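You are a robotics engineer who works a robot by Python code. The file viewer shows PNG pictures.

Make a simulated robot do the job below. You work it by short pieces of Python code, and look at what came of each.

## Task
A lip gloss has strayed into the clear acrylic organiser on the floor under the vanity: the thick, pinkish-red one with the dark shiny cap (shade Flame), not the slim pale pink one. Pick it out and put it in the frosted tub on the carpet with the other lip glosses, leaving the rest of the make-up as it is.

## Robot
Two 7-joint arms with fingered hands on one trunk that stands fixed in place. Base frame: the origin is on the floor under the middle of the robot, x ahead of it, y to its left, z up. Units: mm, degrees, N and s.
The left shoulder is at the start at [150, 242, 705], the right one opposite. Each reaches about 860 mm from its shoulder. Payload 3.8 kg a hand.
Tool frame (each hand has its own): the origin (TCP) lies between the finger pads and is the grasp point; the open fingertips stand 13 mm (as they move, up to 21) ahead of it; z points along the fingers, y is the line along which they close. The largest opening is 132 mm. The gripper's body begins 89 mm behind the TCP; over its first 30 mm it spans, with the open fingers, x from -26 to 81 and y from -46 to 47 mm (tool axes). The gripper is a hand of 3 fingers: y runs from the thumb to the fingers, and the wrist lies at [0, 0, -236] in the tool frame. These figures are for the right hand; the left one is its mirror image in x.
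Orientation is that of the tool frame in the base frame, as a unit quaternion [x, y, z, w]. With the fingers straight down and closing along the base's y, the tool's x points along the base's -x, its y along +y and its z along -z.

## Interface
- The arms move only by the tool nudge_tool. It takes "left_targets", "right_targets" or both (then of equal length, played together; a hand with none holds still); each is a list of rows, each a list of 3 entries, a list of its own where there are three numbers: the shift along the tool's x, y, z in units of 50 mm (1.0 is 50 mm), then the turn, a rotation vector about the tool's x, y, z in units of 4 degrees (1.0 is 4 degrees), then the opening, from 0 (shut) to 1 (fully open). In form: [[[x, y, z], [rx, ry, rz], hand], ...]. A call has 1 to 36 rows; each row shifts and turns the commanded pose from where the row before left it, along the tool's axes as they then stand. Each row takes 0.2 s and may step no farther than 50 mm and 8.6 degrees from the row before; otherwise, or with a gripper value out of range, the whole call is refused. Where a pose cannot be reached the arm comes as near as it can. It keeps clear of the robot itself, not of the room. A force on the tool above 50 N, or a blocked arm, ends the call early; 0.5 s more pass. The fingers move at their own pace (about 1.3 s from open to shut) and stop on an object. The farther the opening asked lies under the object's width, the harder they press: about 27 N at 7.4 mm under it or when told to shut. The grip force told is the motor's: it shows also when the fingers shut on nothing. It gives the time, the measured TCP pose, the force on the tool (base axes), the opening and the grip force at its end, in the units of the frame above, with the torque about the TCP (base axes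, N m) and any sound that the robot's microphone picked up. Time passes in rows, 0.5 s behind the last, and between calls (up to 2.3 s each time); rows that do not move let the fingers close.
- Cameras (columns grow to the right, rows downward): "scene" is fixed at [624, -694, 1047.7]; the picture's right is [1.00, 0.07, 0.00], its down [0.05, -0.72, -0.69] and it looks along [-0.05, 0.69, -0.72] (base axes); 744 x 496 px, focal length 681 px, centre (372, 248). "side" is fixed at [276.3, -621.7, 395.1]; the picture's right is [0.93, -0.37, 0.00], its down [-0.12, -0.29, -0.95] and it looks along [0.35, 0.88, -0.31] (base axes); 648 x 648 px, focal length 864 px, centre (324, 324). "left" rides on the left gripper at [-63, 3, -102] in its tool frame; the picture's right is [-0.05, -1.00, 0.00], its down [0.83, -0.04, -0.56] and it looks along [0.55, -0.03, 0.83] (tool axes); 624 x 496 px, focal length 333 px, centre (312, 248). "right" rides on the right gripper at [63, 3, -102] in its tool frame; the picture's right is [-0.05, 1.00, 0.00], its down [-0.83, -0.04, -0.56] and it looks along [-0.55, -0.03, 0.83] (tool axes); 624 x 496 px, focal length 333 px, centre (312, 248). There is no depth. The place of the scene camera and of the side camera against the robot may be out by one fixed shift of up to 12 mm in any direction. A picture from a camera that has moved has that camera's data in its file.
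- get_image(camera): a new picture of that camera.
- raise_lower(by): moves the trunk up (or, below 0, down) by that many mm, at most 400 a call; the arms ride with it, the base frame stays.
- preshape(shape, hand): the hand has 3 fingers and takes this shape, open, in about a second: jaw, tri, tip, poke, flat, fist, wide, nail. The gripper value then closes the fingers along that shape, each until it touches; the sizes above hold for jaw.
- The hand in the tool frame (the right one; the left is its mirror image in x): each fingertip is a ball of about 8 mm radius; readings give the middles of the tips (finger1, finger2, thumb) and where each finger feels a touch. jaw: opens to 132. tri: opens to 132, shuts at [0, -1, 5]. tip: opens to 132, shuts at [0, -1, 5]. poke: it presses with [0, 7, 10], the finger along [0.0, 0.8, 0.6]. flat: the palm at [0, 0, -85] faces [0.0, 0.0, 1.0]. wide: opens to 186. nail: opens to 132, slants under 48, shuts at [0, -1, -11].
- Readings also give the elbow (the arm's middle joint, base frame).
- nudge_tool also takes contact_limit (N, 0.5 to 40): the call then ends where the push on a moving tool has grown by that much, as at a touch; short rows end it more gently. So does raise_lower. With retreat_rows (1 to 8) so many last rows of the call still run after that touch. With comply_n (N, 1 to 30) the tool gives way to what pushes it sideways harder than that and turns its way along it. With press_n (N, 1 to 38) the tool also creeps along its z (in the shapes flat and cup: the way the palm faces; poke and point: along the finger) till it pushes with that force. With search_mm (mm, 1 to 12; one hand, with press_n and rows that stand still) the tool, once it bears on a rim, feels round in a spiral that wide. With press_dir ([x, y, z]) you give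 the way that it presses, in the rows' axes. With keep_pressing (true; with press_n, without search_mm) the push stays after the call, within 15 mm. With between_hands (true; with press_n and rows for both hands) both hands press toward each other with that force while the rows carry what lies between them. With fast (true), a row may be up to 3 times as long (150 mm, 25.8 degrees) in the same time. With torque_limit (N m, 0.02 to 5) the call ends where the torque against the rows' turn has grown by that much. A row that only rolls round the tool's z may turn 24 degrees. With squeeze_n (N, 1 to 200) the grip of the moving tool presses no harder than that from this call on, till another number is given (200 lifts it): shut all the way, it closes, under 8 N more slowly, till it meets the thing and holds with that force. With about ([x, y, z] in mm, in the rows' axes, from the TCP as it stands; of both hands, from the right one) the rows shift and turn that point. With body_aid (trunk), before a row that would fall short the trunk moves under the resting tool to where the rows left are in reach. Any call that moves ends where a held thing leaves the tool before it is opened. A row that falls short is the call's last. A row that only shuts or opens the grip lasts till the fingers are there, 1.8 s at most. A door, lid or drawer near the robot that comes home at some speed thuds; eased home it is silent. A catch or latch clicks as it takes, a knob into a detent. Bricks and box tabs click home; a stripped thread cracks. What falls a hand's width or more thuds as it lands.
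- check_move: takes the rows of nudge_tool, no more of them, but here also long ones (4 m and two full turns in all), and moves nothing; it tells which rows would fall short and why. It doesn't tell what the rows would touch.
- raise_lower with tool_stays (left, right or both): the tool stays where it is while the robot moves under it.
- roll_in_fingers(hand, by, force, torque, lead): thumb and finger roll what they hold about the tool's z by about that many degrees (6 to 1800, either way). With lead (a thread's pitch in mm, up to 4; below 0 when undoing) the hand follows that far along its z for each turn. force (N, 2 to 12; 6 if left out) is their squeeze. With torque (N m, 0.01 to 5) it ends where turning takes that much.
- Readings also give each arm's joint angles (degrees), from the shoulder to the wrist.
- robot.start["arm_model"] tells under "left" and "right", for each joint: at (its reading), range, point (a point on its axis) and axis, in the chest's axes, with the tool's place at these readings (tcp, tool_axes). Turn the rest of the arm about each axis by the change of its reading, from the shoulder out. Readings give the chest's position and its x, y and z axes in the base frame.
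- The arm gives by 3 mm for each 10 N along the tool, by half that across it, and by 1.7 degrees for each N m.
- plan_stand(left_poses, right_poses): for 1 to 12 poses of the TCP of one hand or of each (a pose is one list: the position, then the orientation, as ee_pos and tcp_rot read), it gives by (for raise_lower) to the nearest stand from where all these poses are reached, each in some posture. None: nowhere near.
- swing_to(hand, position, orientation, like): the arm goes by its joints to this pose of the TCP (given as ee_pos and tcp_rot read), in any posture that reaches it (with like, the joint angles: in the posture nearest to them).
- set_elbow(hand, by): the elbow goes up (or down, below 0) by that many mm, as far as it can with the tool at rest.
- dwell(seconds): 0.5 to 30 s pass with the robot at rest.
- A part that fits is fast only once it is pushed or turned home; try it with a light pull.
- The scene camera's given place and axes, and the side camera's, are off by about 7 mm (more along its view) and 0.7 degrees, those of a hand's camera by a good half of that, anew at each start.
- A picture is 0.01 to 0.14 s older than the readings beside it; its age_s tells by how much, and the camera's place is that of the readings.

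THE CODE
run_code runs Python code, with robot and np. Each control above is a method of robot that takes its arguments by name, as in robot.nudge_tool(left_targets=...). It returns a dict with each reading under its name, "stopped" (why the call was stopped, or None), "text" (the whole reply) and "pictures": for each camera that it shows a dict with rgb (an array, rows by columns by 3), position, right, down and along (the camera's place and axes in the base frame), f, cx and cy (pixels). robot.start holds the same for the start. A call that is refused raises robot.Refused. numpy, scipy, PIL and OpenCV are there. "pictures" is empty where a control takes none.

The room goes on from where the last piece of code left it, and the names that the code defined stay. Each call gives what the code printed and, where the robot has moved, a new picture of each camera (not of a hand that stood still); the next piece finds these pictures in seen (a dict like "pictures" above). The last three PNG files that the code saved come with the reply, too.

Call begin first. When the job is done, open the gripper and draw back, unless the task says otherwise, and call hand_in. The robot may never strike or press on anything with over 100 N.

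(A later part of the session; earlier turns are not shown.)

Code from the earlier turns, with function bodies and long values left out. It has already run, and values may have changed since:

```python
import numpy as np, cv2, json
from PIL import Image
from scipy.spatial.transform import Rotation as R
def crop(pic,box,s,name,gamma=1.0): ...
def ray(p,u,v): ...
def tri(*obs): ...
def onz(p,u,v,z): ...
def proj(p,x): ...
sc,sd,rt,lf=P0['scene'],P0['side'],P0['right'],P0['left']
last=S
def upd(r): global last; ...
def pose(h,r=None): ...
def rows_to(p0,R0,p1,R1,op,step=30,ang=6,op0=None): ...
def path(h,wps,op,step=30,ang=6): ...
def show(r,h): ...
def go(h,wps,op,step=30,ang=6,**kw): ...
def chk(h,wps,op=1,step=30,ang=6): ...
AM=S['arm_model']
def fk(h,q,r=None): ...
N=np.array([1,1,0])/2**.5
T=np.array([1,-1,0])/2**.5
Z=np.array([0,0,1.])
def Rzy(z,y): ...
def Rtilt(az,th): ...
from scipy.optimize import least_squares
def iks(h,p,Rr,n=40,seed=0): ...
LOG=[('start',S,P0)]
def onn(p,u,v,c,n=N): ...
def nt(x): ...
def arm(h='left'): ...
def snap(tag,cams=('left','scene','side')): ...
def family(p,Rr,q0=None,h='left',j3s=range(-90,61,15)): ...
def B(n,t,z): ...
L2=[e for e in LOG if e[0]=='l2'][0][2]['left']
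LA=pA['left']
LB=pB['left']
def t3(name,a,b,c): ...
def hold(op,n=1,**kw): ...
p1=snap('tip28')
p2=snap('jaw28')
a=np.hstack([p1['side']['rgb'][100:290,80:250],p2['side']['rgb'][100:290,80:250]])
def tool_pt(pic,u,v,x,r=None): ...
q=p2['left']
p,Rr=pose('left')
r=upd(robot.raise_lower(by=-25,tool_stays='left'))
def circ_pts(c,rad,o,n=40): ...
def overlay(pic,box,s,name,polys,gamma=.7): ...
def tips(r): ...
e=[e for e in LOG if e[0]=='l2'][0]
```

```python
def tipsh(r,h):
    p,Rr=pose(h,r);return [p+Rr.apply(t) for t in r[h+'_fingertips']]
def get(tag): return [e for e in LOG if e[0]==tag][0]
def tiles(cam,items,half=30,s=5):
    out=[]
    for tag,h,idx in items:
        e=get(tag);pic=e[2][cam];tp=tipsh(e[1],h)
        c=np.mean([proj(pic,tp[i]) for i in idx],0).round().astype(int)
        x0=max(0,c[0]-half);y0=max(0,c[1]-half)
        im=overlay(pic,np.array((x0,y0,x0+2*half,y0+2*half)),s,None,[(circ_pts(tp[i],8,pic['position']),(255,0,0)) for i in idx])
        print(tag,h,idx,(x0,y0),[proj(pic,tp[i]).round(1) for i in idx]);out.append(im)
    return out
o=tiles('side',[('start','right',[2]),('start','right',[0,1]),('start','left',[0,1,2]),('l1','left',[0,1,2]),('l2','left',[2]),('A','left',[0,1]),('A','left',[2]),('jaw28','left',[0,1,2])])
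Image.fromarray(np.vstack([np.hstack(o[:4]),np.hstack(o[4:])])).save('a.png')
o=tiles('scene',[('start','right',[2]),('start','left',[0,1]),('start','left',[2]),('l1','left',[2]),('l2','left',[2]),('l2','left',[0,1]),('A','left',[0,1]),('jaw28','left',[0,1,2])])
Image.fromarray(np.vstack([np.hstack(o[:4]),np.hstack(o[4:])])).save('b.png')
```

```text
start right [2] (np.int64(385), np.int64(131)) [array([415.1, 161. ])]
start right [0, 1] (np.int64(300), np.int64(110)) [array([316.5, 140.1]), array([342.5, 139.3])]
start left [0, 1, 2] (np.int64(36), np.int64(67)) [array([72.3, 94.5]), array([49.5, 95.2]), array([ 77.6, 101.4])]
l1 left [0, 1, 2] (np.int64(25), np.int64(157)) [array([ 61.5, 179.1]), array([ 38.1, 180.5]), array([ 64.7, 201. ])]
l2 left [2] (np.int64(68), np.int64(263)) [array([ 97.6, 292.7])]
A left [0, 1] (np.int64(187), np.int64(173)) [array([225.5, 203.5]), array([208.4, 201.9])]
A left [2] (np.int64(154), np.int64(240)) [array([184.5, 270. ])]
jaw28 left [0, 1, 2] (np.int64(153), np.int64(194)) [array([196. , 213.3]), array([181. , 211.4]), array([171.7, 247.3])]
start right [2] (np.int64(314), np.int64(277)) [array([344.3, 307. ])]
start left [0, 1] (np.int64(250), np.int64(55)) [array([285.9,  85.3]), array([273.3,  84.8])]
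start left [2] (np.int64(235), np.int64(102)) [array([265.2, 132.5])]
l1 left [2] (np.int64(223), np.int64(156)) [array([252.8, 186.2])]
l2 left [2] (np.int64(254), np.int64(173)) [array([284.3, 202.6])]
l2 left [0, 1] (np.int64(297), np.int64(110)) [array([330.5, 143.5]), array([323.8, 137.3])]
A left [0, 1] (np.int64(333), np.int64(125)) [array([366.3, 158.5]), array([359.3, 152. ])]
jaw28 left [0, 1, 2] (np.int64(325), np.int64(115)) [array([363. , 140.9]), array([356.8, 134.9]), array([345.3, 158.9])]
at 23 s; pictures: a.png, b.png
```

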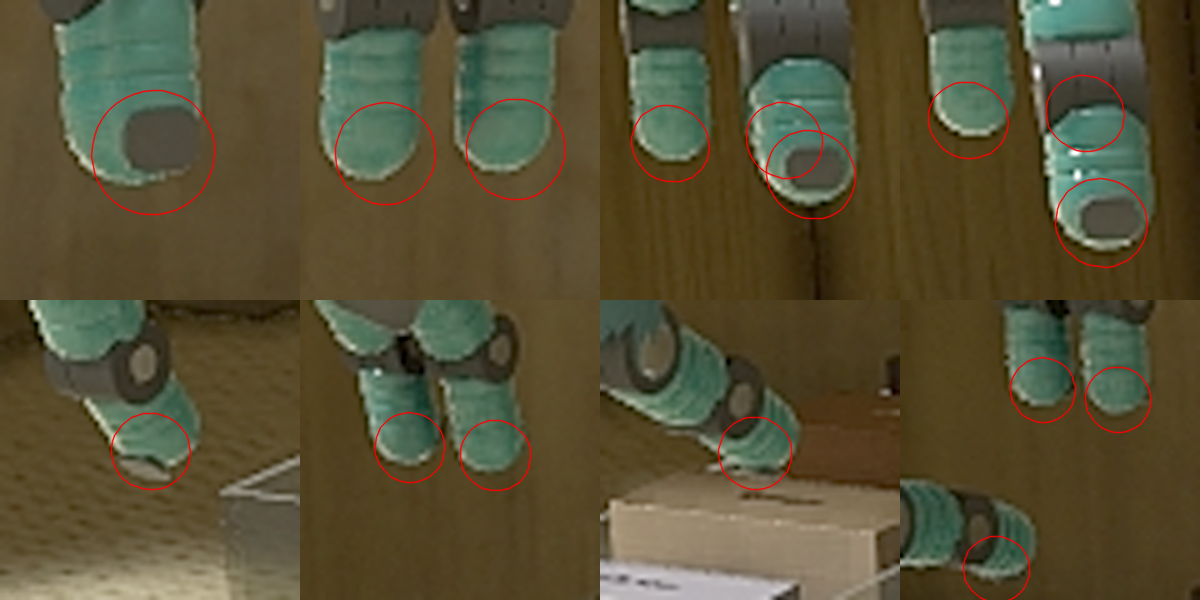

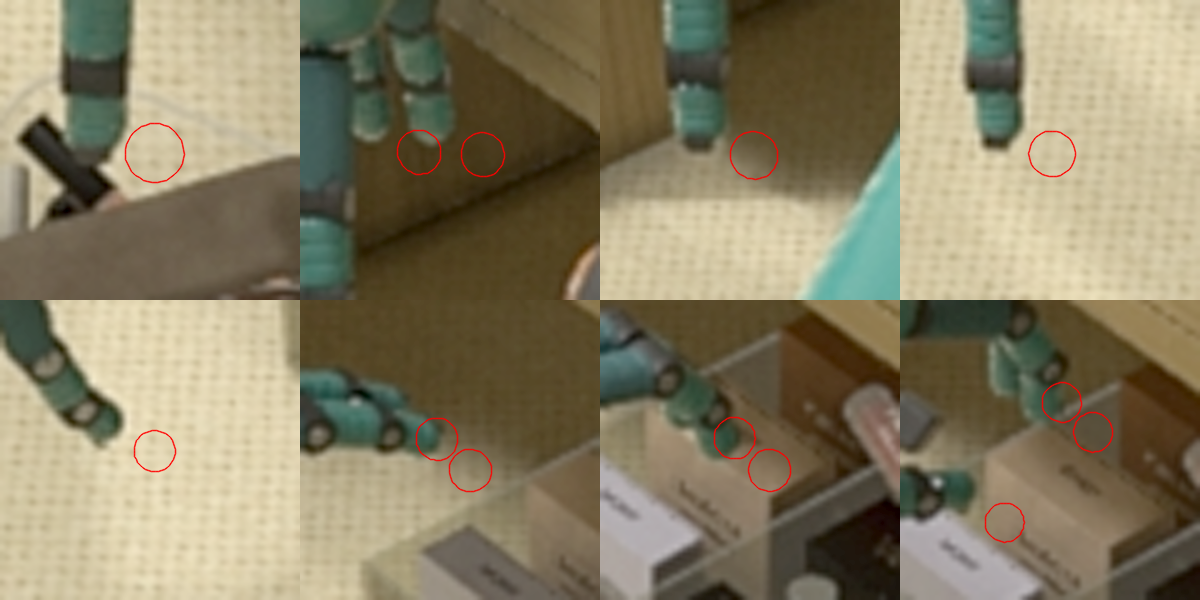

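```python
known=[] # cam, pic, X, uv
def addk(cam,tag,h,i,off):
    e=get(tag);X=tipsh(e[1],h)[i];known.append((cam,e[2][cam],X,proj(e[2][cam],X)+np.array(off)))
for a in [('start','right',2,(-4,-6.5)),('start','right',0,(-3,-5)),('start','right',1,(-3,-5.3)),('start','left',1,(-.5,-4.3)),('start','left',2,(-1,-4)),('l1','left',1,(.3,-4.5)),('l1','left',2,(0,-4.5)),('l2','left',2,(.7,-4)),('A','left',0,(-1,-3.7)),('A','left',1,(-.5,-3.7)),('jaw28','left',0,(-.7,-3.7)),('jaw28','left',1,(-.6,-3.7))]: addk('side',*a)
for a in [('start','right',2,(-11.5,-5.5)),('start','left',0,(-10.5,-6.5)),('start','left',1,(-10.3,-6.7)),('start','left',2,(-11,-6)),('l1','left',2,(-11,-5.5)),('l2','left',2,(-10.5,-5.5)),('l2','left',0,(-9,-6.5)),('A','left',0,(-10,-6)),('jaw28','left',0,(-10.3,-6.3))]: addk('scene',*a)
for a in [('jaw28','left',0,(8,5.5)),('jaw28','left',1,(8.3,8)),('jaw28','left',2,(7.5,7.5))]: addk('left',*a)
def corr(pic,c):
    M=np.c_[pic['right'],pic['down'],pic['along']];M2=M@R.from_rotvec(np.radians(c[3:])).as_matrix()
    q=dict(pic);q['position']=pic['position']+M@c[:3];q['right'],q['down'],q['along']=M2.T;return q
feat={}
def addf(name,a=None,b=None,c=None,s=None,n=None):
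    o=feat.setdefault(name,[])
    if a: o.append(('left',L2,100+a[0]/4-.375,a[1]/4-.375))
    if b: o.append(('left',LA,b[0]/2-.25,b[1]/2-.25))
    if c: o.append(('left',LB,c[0]/2-.25,c[1]/2-.25))
    if s: o.append(('side',sd,100+s[0]/4-.375,210+s[1]/4-.375))
    if n: o.append(('scene',sc,340+n[0]/6-.42,110+n[1]/6-.42))
addf('pink',(447,612),(492,428),(543,322),(495,230),(275,212))
addf('cap',(497,265),(527,260),(607,72),(698,315),(385,372))
addf('MoonFL',(822,975),(700,640),(840,597),(121,345))
addf('MoonFR',(820,655),(712,490),(886,368),(327,368))
addf('BeigeFL',(645,908),(597,587),(683,533),(223,281))
addf('BeigeFR',(620,600),(590,441),(692,320),(437,305))
addf('BeigeBR',(530,573),(545,413),(613,297),(496,276))
addf('HoneyFL',(470,830),(497,529),(546,466),(348,214),(176,126))
addf('HoneyBR',(364,537),(443,378),(477,266),(605,208))
addf('VeilFL',(655,512),(612,387),(716,255),(492,362))
addf('VeilBL',(550,492),(548,364),(617,238))
addf('silver',(683,340),(638,322),(785,120),(552,356),(215,440))
addf('red',(337,425),(428,321),(458,192),(690,218))
addf('blue',(298,348),(410,278),(432,138),(757,218))
addf('orgFL',(895,1045),(742,682),(897,655),(50,365))
addf('divF',(900,615),(765,470),(972,338),(330,400))
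addf('orange',None,(735,163),None,(663,433),(250,585))
addf('orgFR',None,None,None,(1070,497),(477,835))
feat['drawer']=[('side',sd,211,42),('scene',sc,339.3,92)]
def BA(verbose=True):
    names=list(feat);X0=[tri(*[(p,u,v) for _,p,u,v in feat[k]])[0] for k in names]
    cams=['left','side','scene'];sig={'left':(3,3,4,.4),'side':(9,9,10,.7),'scene':(9,9,10,.7)}
    def f(x):
        C={k:x[6*i:6*i+6] for i,k in enumerate(cams)};res=[]
        for k in cams: s=sig[k];res+=list(C[k]/np.array([*s[:3],s[3],s[3],s[3]]))
        for cam,pic,X,uv in known: res+=list((proj(corr(pic,C[cam]),X)-uv)/(1.5 if cam=='left' else .8))
        for j,k in enumerate(names):
            for cam,pic,u,v in feat[k]: res+=list((proj(corr(pic,C[cam]),x[18+3*j:21+3*j])-(u,v))/(1.5 if cam=='left' else .8))
        return np.array(res)
    s=least_squares(f,np.r_[np.zeros(18),np.ravel(X0)],loss='soft_l1')
    C={k:s.x[6*i:6*i+6] for i,k in enumerate(cams)};X={k:s.x[18+3*j:21+3*j] for j,k in enumerate(names)}
    if verbose:
        print('rms',np.sqrt(np.mean(s.fun**2)))
        for k in C: print(k,C[k].round(2))
        for k in X: print(k,X[k].round(1),nt(X[k]),[round(float(np.linalg.norm(proj(corr(pic,C[cam]),X[k])-(u,v))),1) for cam,pic,u,v in feat[k]])
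    return C,X
C,X=BA()
sd2,sc2=corr(sd,C['side']),corr(sc,C['scene'])
for c in (545,555,565):
    print('plane',c)
    print(' rail side',[nt(onn(sd2,u,v,c)) for u,v in [(0,63),(324,64),(648,66)]])
    print(' rail scene',[nt(onn(sc2,u,v,c)) for u,v in [(549,248),(440,173),(363,120),(262,48)]])
print('leg',nt(onz(sc2,510,395,0)),nt(onz(sc2,549,428,0)),nt(onz(sc2,219,141,0)),nt(onz(sc2,201,126,0)))
```

```text
rms 0.5717312708045799
left [-4.37 -2.62  1.84  0.23  0.7  -0.8 ]
side [ 5.48  3.49 -1.42 -0.09 -0.3   0.11]
scene [ 8.71 -1.31  1.7  -0.55  0.43  0.07]
pink [585.1 523.6  90.1] [783.9  43.5  90.1] [0.9, 0.3, 0.5, 1.2, 0.5]
cap [632.5 451.7  73.1] [766.6 127.8  73.1] [1.4, 0.9, 1.3, 1.2, 1.3]
MoonFL [443.  474.6  77.4] [648.8 -22.3  77.4] [0.7, 0.7, 1.3, 0.7]
MoonFR [499.2 419.4  77.9] [649.6  56.5  77.9] [0.7, 0.7, 0.2, 0.1]
BeigeFL [486.5 522.4  82.1] [713.3 -25.4  82.1] [0.8, 0.2, 0.8, 0.2]
BeigeFR [546.8 466.1  81.6] [716.3  57.   81.6] [0.8, 1.3, 0.5, 0.3]
BeigeBR [573.7 491.   82.1] [752.8  58.5  82.1] [0.5, 2.6, 0.9, 0.5]
HoneyFL [543.4 577.9  87. ] [792.9 -24.3  87. ] [0.8, 0.4, 1.3, 0.1, 0.8]
HoneyBR [629.6 548.1  87.2] [832.7  57.6  87.2] [0.6, 0.6, 0.9, 1.1]
VeilFL [563.9 458.7  62. ] [723.2  74.4  62. ] [1.7, 0.6, 0.4, 0.5]
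VeilBL [598.2 493.9  60.9] [772.3  73.7  60.9] [0.5, 0.6, 0.3]
silver [570.6 407.8  77.4] [691.8 115.1  77.4] [1.3, 0.9, 0.1, 0.6, 0.2]
red [659.8 538.8  83. ] [847.6  85.6  83. ] [0.4, 0.4, 0.6, 0.4]
blue [685.8 537.1  81.6] [864.7 105.1  81.6] [0.7, 0.5, 0.3, 0.2]
orgFL [418.9 467.4  75.1] [626.7 -34.3  75.1] [1.2, 0.7, 2.0, 0.6]
divF [494.8 398.1  73.2] [631.3  68.4  73.2] [0.4, 3.1, 0.9, 0.5]
orange [587.  344.2  67.8] [658.5 171.7  67.8] [0.4, 0.4, 0.2]
orgFR [668.9 222.9  74.7] [630.6 315.3  74.7] [0.2, 0.4]
drawer [515.4 277.8 391.3] [560.9 168.  391.3] [0.2, 0.3]
plane 545
 rail side [array([545. , -97.8, 369.6]), array([545. , 300.1, 371.1]), array([545. , 591.4, 371.4])]
 rail scene [array([545. , 627.1, 388.7]), array([545. , 423.4, 387.1]), array([545. , 248.3, 385.7]), array([545. , -34.5, 389.1])]
plane 555
 rail side [array([ 555. , -107.1,  369.3]), array([555. , 295.8, 370.8]), array([555. , 590.8, 371.2])]
 rail scene [array([555. , 621.9, 377.4]), array([555. , 414.7, 375.8]), array([555. , 236.5, 374.5]), array([555. , -51.1, 377.9])]
plane 565
 rail side [array([ 565. , -116.5,  369. ]), array([565. , 291.5, 370.6]), array([565. , 590.2, 370.9])]
 rail scene [array([565. , 616.6, 366.2]), array([565. , 405.9, 364.6]), array([565. , 224.8, 363.2]), array([565. , -67.6, 366.7])]
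leg [558.9 624.8   0. ] [560.2 710.2   0. ] [ 562.  -319.6    0. ] [ 560.7 -401.3    0. ]
at 23 s; pictures: none, as the robot has not moved
```

```python
ax=X['cap']-X['pink'];Lg=np.linalg.norm(ax);ax/=Lg;print(Lg,ax,nt(ax*100))
hz=np.cross(Z,ax);hz/=np.linalg.norm(hz);hz*=np.sign(hz@N);up=np.cross(ax,hz);up*=np.sign(up[2]);print(hz,up)
def Rg(th,lean):
    y=hz*np.cos(np.radians(th))+up*np.sin(np.radians(th));z=hz*np.sin(np.radians(th))-up*np.cos(np.radians(th))
    z=z*np.cos(np.radians(lean))-ax*np.sin(np.radians(lean))
    return Rzy(z,y)
def d_van(P):
    n=P@N;t=P@T;z=P[...,2]
    d=np.hypot(np.maximum(558-n,0),np.maximum(370-z,0))
    tt=np.clip(t,-175,-30);dh=np.sqrt((n-524)**2+(z-452)**2+(t-tt)**2)-7
    return np.minimum(d,dh)
def clear(q,r=None):
    pts,t,a=fk('left',q,r);s=np.linspace(0,1,30)[:,None]
    u=(pts[5]-pts[4]);u/=np.linalg.norm(u);a0=pts[4]-u*95
    fa=a0+(pts[5]-a0)*s
    return np.round([d_van(fa).min(),d_van(pts[3]),d_van(pts[5])]),pts
def ik(p,Rr,j3,q=None):
    rg=np.array(AM['left']['range']);q=np.array(last['left_joint angles'] if q is None else q,float)
    def f(q):
        _,t,a=fk('left',q);return np.r_[t-p,200*(R.from_matrix(a)*Rr.inv()).as_rotvec(),q[2]-j3]
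    s=least_squares(f,np.clip(q,rg[:,0]+.1,rg[:,1]-.1),bounds=(rg[:,0],rg[:,1]),max_nfev=100);return s.x,s.cost
G=X['pink']+ax*52;print(nt(G))
for th in (15,20,25,30,35):
  for lean in (0,10,20):
    Rr=Rg(th,lean);p=G-Rr.apply([0,0,4]);out=[]
    for j3 in (0,20,40,60):
        q,c=ik(p,Rr,j3);cl,pts=clear(q);out.append((j3,int(cl[0]),int(pts[3][2])) if c<1 else None)
    print(th,lean,'wrist',nt(pts[5]),out)
```

```text
87.73036861073786 [ 0.53992772 -0.81900672 -0.19418047] [-19.7  96.1 -19.4]
[ 0.83489832  0.55040421 -0.        ] [ 0.10687775 -0.16212095  0.98096582]
[773.7  93.5  80. ]
15 0 wrist [703.7 125.1 307.7] [(0, 0, 434), (20, 11, 420), (40, 18, 417), (60, 15, 424)]
15 10 wrist [696.5 164.8 296.1] [(0, 0, 441), (20, 8, 434), (40, 13, 433), (60, 10, 439)]
15 20 wrist [687.3 197.6 281.2] [None, None, None, None]
20 0 wrist [684.3 119.9 301.5] [(0, 8, 423), (20, 26, 408), (40, 33, 404), (60, 29, 412)]
20 10 wrist [677.5 159.6 290. ] [(0, 13, 427), (20, 27, 417), (40, 31, 416), (60, 28, 425)]
20 20 wrist [673.5 197.3 272.1] [(0, 4, 455), (20, 10, 453), (40, 13, 453), (60, 12, 456)]
25 0 wrist [665.7 114.5 293.6] [(0, 22, 415), (20, 40, 398), (40, 46, 394), (60, 43, 403)]
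25 10 wrist [659.1 154.3 282.2] [(0, 28, 416), (20, 43, 405), (40, 47, 405), (60, 44, 414)]
25 20 wrist [656.  192.2 264.7] [(0, 25, 434), (20, 35, 429), (40, 39, 430), (60, 37, 436)]
30 0 wrist [647.9 108.9 284.1] [(0, 36, 408), (20, 53, 390), (40, 59, 387), (60, 56, 396)]
30 10 wrist [641.5 148.8 272.9] [(0, 43, 408), (20, 57, 396), (40, 62, 396), (60, 59, 406)]
30 20 wrist [639.2 187.  255.8] [(0, 43, 421), (20, 53, 416), (40, 57, 417), (60, 56, 424)]
35 0 wrist [631.  103.2 273.1] [(0, 51, 402), (20, 67, 385), (40, 72, 381), (60, 70, 391)]
35 10 wrist [624.9 143.2 262. ] [(0, 58, 401), (20, 72, 390), (40, 76, 390), (60, 73, 400)]
35 20 wrist [623.4 181.6 245.4] [(0, 58, 412), (20, 69, 407), (40, 74, 408), (60, 72, 416)]
at 23 s; pictures: none, as the robot has not moved
```

```python
r=upd(robot.set_elbow(hand='left',by=-90));show(r,'left');arm()
pp=snap('elb')
def armov(pp,name='a.png'):
    pts,t,a=fk('left',last['left_joint angles']);u=(pts[5]-pts[4]);u/=np.linalg.norm(u)
    ims=[]
    for cam,box,s in (('side',(0,0,330,200),3),('scene',(70,0,400,200),3)):
        pic=corr(pp[cam],C[cam])
        pl=[(circ_pts(pts[5]-u*d,40,pic['position']),(255,0,0)) for d in (0,90,180)]+[(circ_pts(pts[3],50,pic['position']),(255,255,0)),([B(560,-200,370),B(560,500,370)],(0,255,0))]
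        ims.append(overlay(pic,np.array(box),s,None,pl))
    Image.fromarray(np.vstack(ims)).save(name)
    print('clear',clear(last['left_joint angles'])[0],'fk err',(t-last['left_ee_pos']).round(1),'elbow err',(pts[3]-last['left_elbow']).round(1))
armov(pp)
```

```text
stopped None clock 24.5
  left_ee_pos [501.0, 416.3, 178.8]
  left_tcp_rot [0.387, 0.838, 0.348, 0.161]
  left_contact_force [-0.2, 0.3, 0.0]
  left_moment [0.01, -0.01, -0.02]
  left_gripper_width 36.1
  left_grasp_force 0.2
  left_shape jaw
  left_fingertips [[-11.7, 25.3, 4.6], [12.0, 26.2, 5.3], [-0.3, -26.9, 3.9]]
  left_joint angles [29.8, 5.3, 17.8, 107.8, -22.5, -53.3, 42.0]
  left_elbow [79.1, 261.6, 374.5]
  chest position [130.1, 0.5, 710.1]
 n,t,z elbow [ 242.7 -131.8  375.1] wrist [482.   45.2 345.9] tcp [648.6  59.9 178.8]
clear [ 80. 285.  80.] fk err [-0.7  1.2  0.4] elbow err [-0.7  3.2  0.6]
at 24 s; pictures: scene, side, a.png
```

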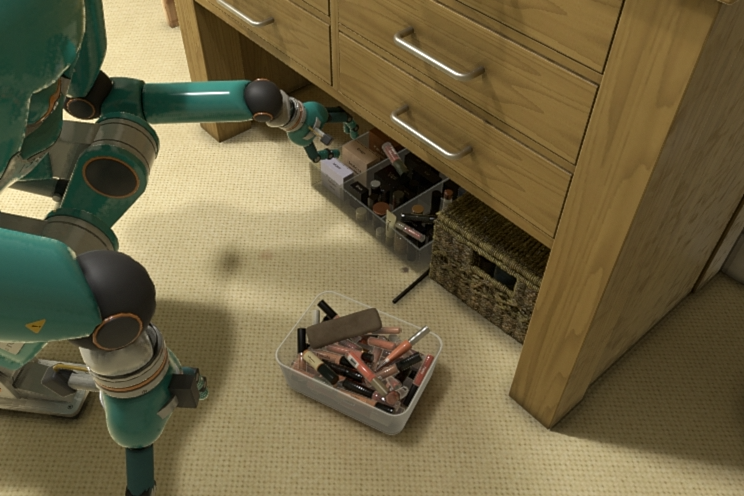

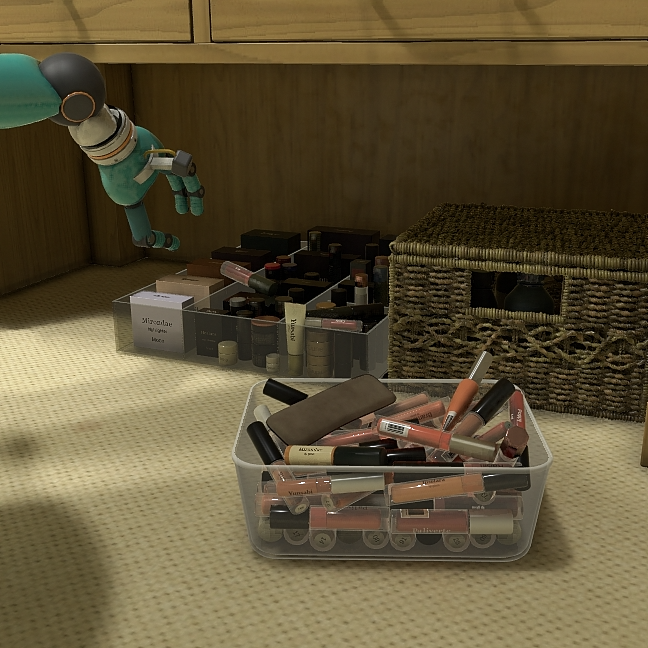

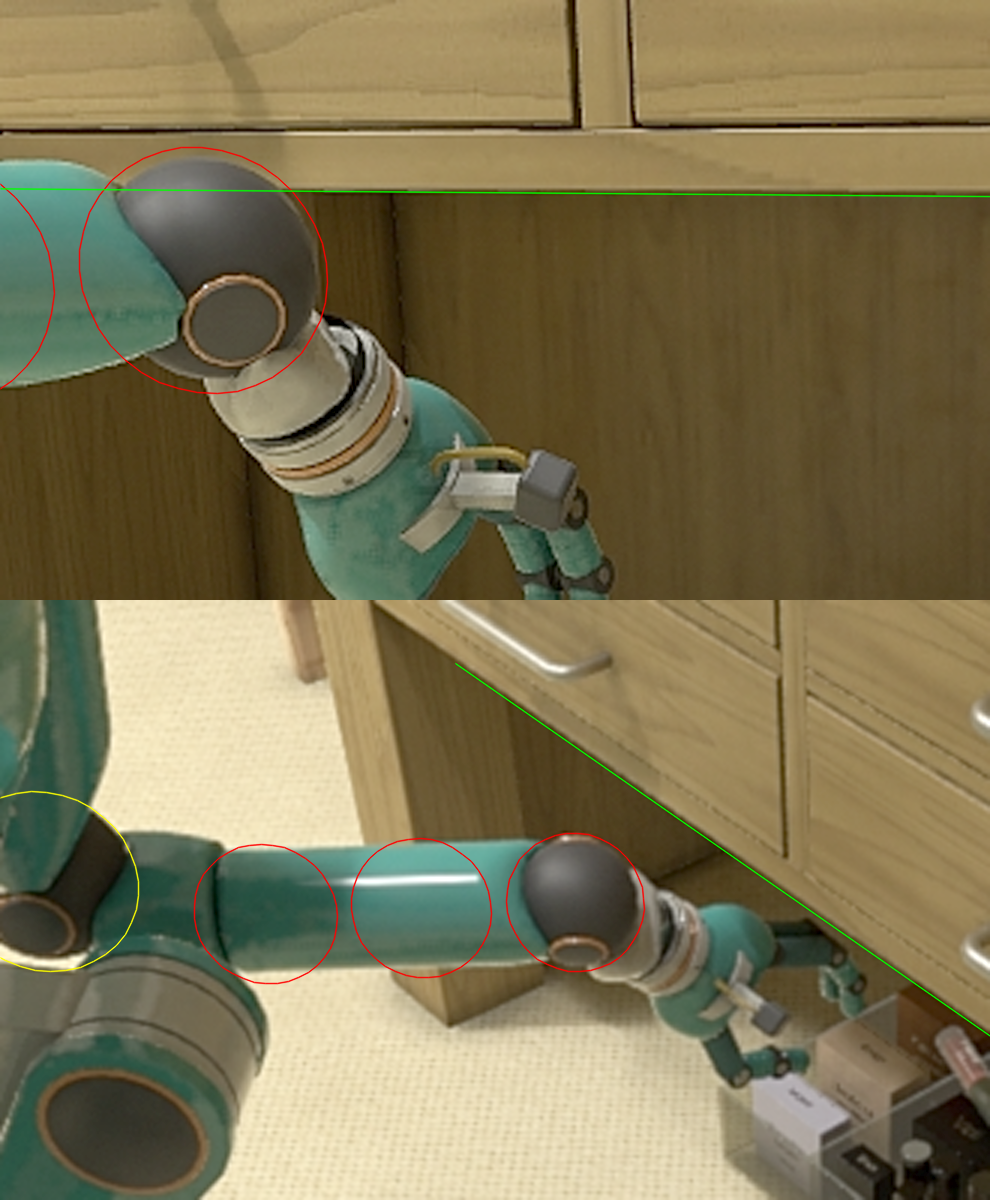

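```python
def sim(wps,j3=None,n=5):
    p,Rr=pose('left');q=np.array(last['left_joint angles']);j0=q[2]
    for p1,R1 in wps:
        rv=(Rr.inv()*R1).as_rotvec()
        for s in np.linspace(0,1,n+1)[1:]:
            q,c=ik(p+(p1-p)*s,Rr*R.from_rotvec(rv*s),j0 if j3 is None else j3,q);cl,pts=clear(q)
            print('  ',round(c,1),cl,nt(pts[5]),q.round())
        p,Rr=p1,R1
def st():
    print('clear',clear(last['left_joint angles'])[0]);arm()
wp=[(B(690,95,140),Rg(44,0))]
sim(wp);chk('left',wp,0.35,10,3)
r=go('left',wp,0.35,10,3);st()
```

```text
0.0 [ 75. 276.  75.] [490.   56.1 338. ] [ 32.   6.  18. 105. -24. -53.  41.]
   0.0 [ 72. 268.  72.] [498.3  65.6 330.3] [ 34.   6.  18. 101. -25. -53.  39.]
   0.0 [ 70. 259.  70.] [506.4  75.2 322.5] [ 37.   7.  18.  98. -27. -52.  38.]
   0.0 [ 70. 250.  70.] [514.5  84.8 314.7] [ 39.   7.  18.  95. -28. -52.  37.]
   0.0 [ 73. 241.  73.] [522.6  94.4 306.7] [ 41.   8.  18.  91. -30. -51.  36.]
every row is in reach
left fingertips at the last pose, as now bent (base frame): [[581.0, 421.0, 151.0], [568.0, 441.0, 156.0], [538.0, 415.0, 119.0]]
stopped None clock 26.2
  left_ee_pos [554.8, 420.8, 139.7]
  left_tcp_rot [0.472, 0.795, 0.369, 0.095]
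  left_contact_force [0.3, -0.1, -0.3]
  left_moment [-0.01, 0.04, -0.01]
  left_gripper_width 45.4
  left_grasp_force 0.2
  left_shape jaw
  left_fingertips [[-11.9, 30.9, 5.3], [11.7, 31.6, 5.4], [-0.1, -32.2, 4.4]]
  left_joint angles [40.4, 10.3, 15.3, 90.8, -28.5, -52.9, 38.5]
  left_elbow [148.1, 279.4, 368.3]
  chest position [130.1, 0.4, 710.1]
clear [ 72. 233.  72.]
 n,t,z elbow [299.8 -94.9 367.3] wrist [523.5  94.3 307.1] tcp [689.9  94.8 139.7]
at 26 s; pictures: scene, left, side
```

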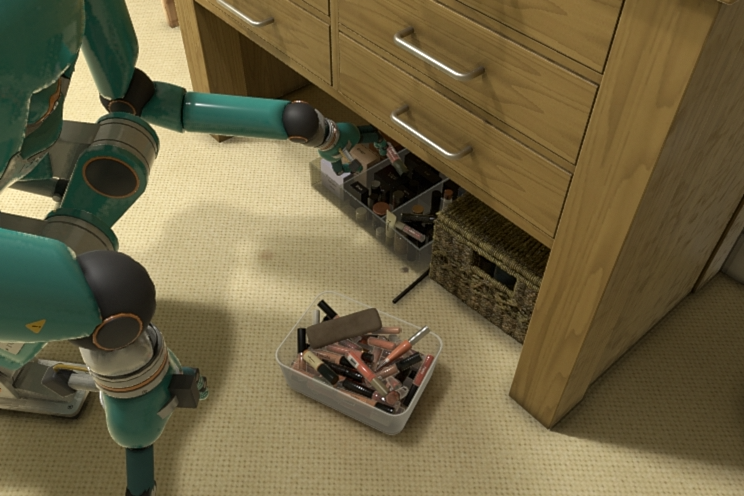

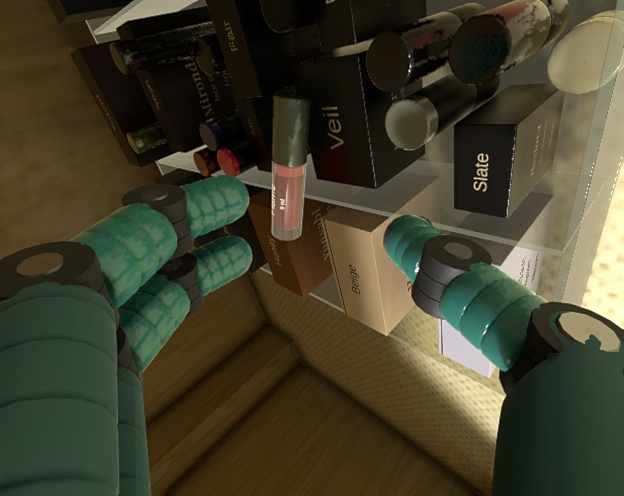

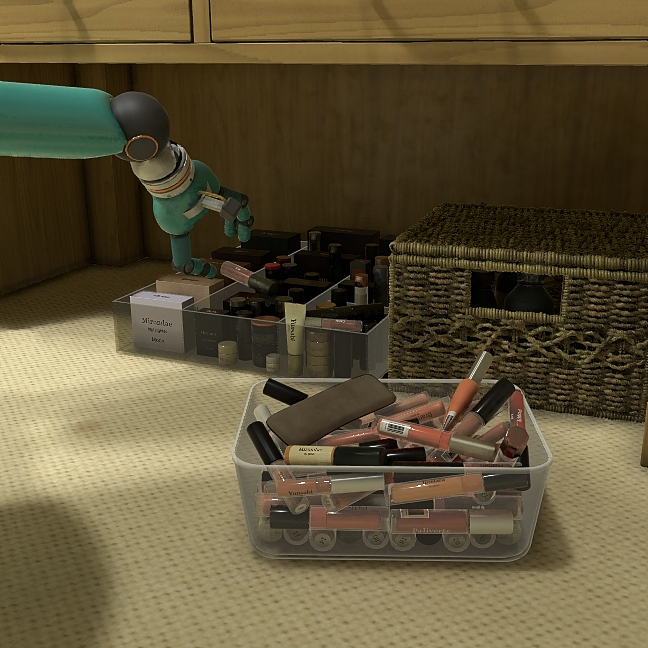

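```python
pC=snap('C')
wp=[(B(752,93,126),Rg(42,0))]
sim(wp)
r=go('left',wp,0.35,8,2);st()
r=upd(robot.set_elbow(hand='left',by=-30));show(r,'left');st()
pD=snap('D')
def cylpolys(a,b,rad,o):
    d=(b-a)/np.linalg.norm(b-a);u=np.cross(d,a-o);u/=np.linalg.norm(u);v=np.cross(d,u)
    ring=lambda c:[c+rad*(np.cos(t)*u+np.sin(t)*v) for t in np.linspace(0,2*np.pi,30)]
    return [(ring(a),(0,255,0)),(ring(b),(0,255,0)),([a+rad*u,b+rad*u],(0,255,0)),([a-rad*u,b-rad*u],(0,255,0))]
def ovl(pp,r,name,box=(170,40,470,320),s=4):
    pic=corr(pp['left'],C['left'])
    pl=cylpolys(X['pink'],X['cap'],10,pic['position'])+[(circ_pts(c,8,pic['position']),(255,0,0)) for c in tips(r)]+[([X[k]],(0,255,255)) for k in X if k not in('drawer','orgFR')]
    overlay(pic,np.array(box),s,name,pl,.55)
ovl(pC,get('C')[1],'a.png');ovl(pD,last,'b.png')
```

```text
0.0 [ 68. 220.  68.] [536.7  94.5 305.5] [ 42.  12.  15.  89. -27. -53.  39.]
   0.0 [ 67. 207.  67.] [550.1  94.5 303.7] [ 43.  14.  15.  86. -26. -52.  39.]
   0.0 [ 66. 195.  68.] [563.5  94.6 301.9] [ 45.  16.  15.  83. -24. -52.  39.]
   0.0 [ 65. 182.  70.] [576.9  94.6 300. ] [ 46.  18.  15.  81. -23. -51.  39.]
   0.0 [ 63. 170.  72.] [590.3  94.6 298.2] [ 48.  19.  15.  78. -22. -51.  39.]
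stopped None clock 28.3
  left_ee_pos [597.2, 466.2, 125.6]
  left_tcp_rot [0.47, 0.802, 0.357, 0.09]
  left_contact_force [0.1, -0.4, 0.0]
  left_moment [-0.01, 0.01, 0.01]
  left_gripper_width 45.4
  left_grasp_force 0.1
  left_shape jaw
  left_fingertips [[-11.9, 30.9, 5.3], [11.7, 31.6, 5.4], [-0.1, -32.2, 4.4]]
  left_joint angles [47.9, 17.0, 18.3, 77.9, -22.7, -49.2, 36.9]
  left_elbow [201.1, 305.3, 373.7]
  chest position [130.1, 0.4, 710.1]
clear [ 65. 178.  73.]
 n,t,z elbow [356.1 -77.9 373.7] wrist [589.3  93.1 297.2] tcp [751.9  92.6 125.6]
stopped None clock 28.7
  left_ee_pos [597.1, 466.1, 125.5]
  left_tcp_rot [0.47, 0.802, 0.358, 0.09]
  left_contact_force [0.7, -0.1, 0.5]
  left_moment [-0.01, 0.0, -0.02]
  left_gripper_width 45.4
  left_grasp_force 0.1
  left_shape jaw
  left_fingertips [[-11.9, 30.9, 5.3], [11.7, 31.6, 5.4], [-0.1, -32.2, 4.4]]
  left_joint angles [47.9, 17.0, 18.3, 77.9, -22.6, -49.2, 36.9]
  left_elbow [201.1, 305.3, 373.7]
  chest position [130.1, 0.4, 710.1]
clear [ 65. 178.  73.]
 n,t,z elbow [356.1 -77.9 373.7] wrist [589.3  93.1 297.2] tcp [751.8  92.6 125.5]
at 29 s; pictures: scene, left, side, a.png, b.png
```

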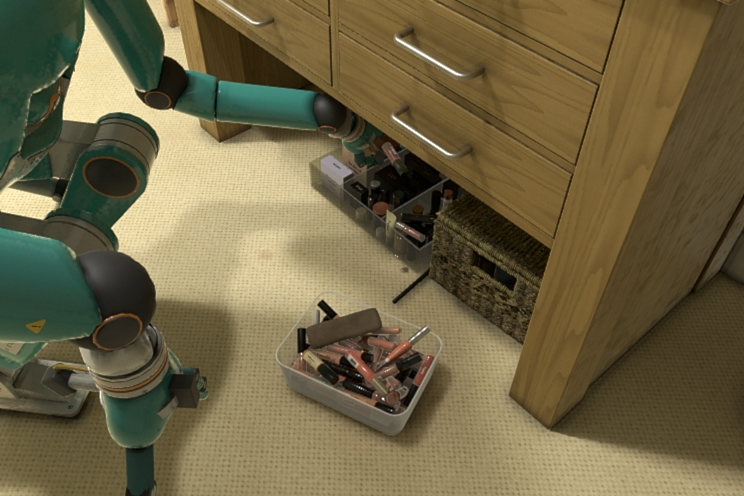

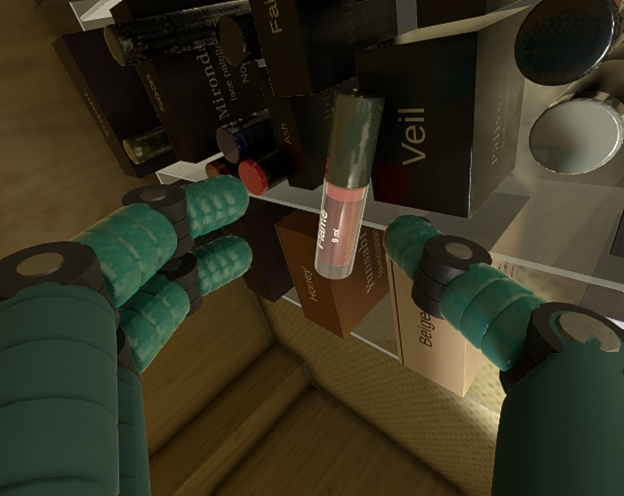

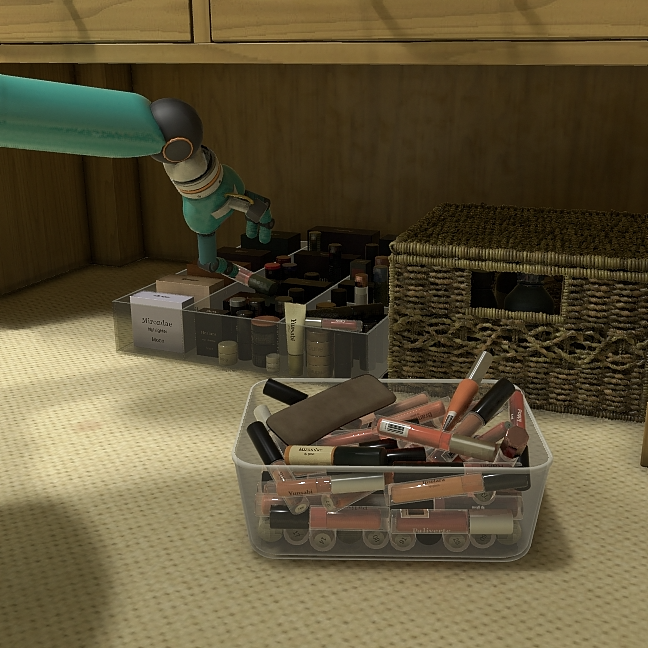

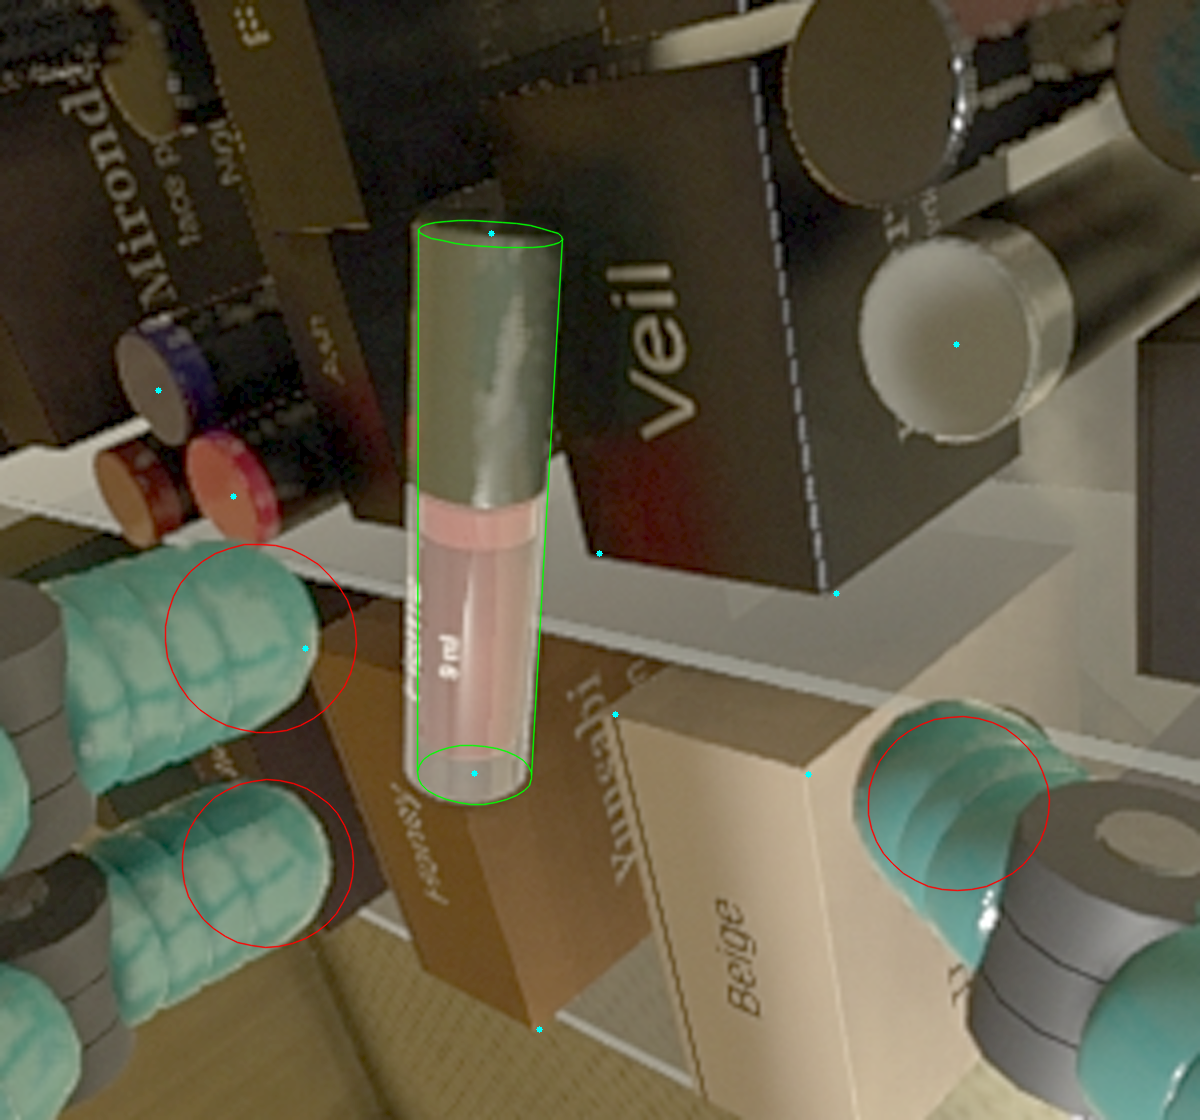

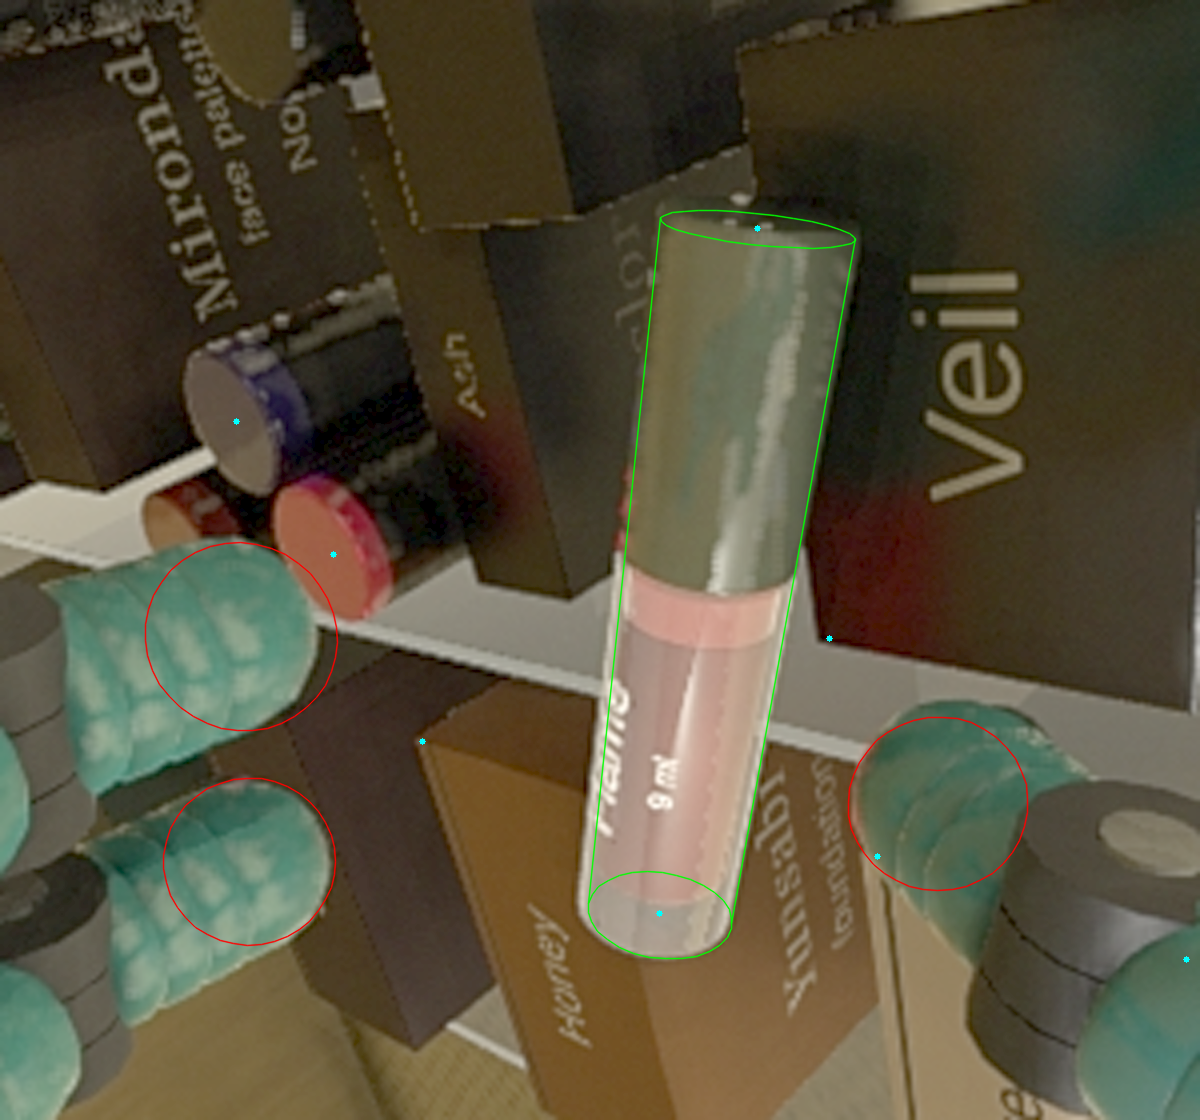

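```python
Gc=G+np.array([0.4,0.4,0])
R1=Rg(34,0);P1=Gc-R1.apply([0,0,4.5+20])
R2=Rg(29,0);P2=Gc-R2.apply([0,0,4.5+1.5])
print(nt(P1),nt(P2))
sim([(P1,R1),(P2,R2)],n=3)
r=go('left',[(P1,R1)],0.27,5,1.5);st()
pE=snap('E');ovl(pE,last,'a.png')
def sideov(pp,name,box=(170,190,330,320),s=7):
    pic=corr(pp['side'],C['side'])
    overlay(pic,np.array(box),s,name,cylpolys(X['pink'],X['cap'],10.5,pic['position'])+[(circ_pts(c,8,pic['position']),(255,0,0)) for c in tips(last)],.6)
sideov(pE,'b.png')
print([nt(t) for t in tips(last)])
```

```text
[760.   94.6  99.9] [771.2  93.9  85.1]
   0.0 [ 63. 167.  74.] [600.4  97.9 296. ] [ 50.  18.  18.  75. -20. -51.  36.]
   0.0 [ 61. 156.  76.] [611.5 101.6 294.2] [ 52.  19.  18.  72. -18. -52.  34.]
   0.0 [ 59. 145.  78.] [622.9 105.3 292. ] [ 54.  20.  18.  68. -16. -53.  33.]
   0.0 [ 56. 135.  79.] [632.2 106.9 290.8] [ 55.  21.  18.  66. -14. -53.  33.]
   0.0 [ 53. 126.  81.] [641.5 108.6 289.4] [ 57.  22.  18.  63. -13. -54.  32.]
   0.0 [ 49. 116.  82.] [650.9 110.2 287.8] [ 58.  23.  18.  60. -11. -54.  31.]
stopped None clock 30.2
  left_ee_pos [603.9, 470.6, 100.9]
  left_tcp_rot [0.477, 0.823, 0.303, 0.057]
  left_contact_force [-0.5, 0.0, -0.4]
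  left_moment [0.01, -0.01, 0.01]
  left_gripper_width 35.4
  left_grasp_force 0.1
  left_shape jaw
  left_fingertips [[-12.0, 26.4, 5.2], [12.2, 26.1, 4.8], [0.1, -26.6, 3.8]]
  left_joint angles [53.4, 19.8, 19.0, 69.1, -16.0, -52.9, 32.8]
  left_elbow [231.6, 313.5, 381.3]
  chest position [130.1, 0.4, 710.1]
clear [ 59. 148.  77.]
 n,t,z elbow [386.  -58.2 381.3] wrist [621.3 103.8 292.7] tcp [759.8  94.3 100.9]
[array([781.2, 112.8, 108.9]), array([785.5,  89.5, 113.8]), array([741.1,  86.7,  83.1])]
at 30 s; pictures: scene, left, side, a.png, b.png
```

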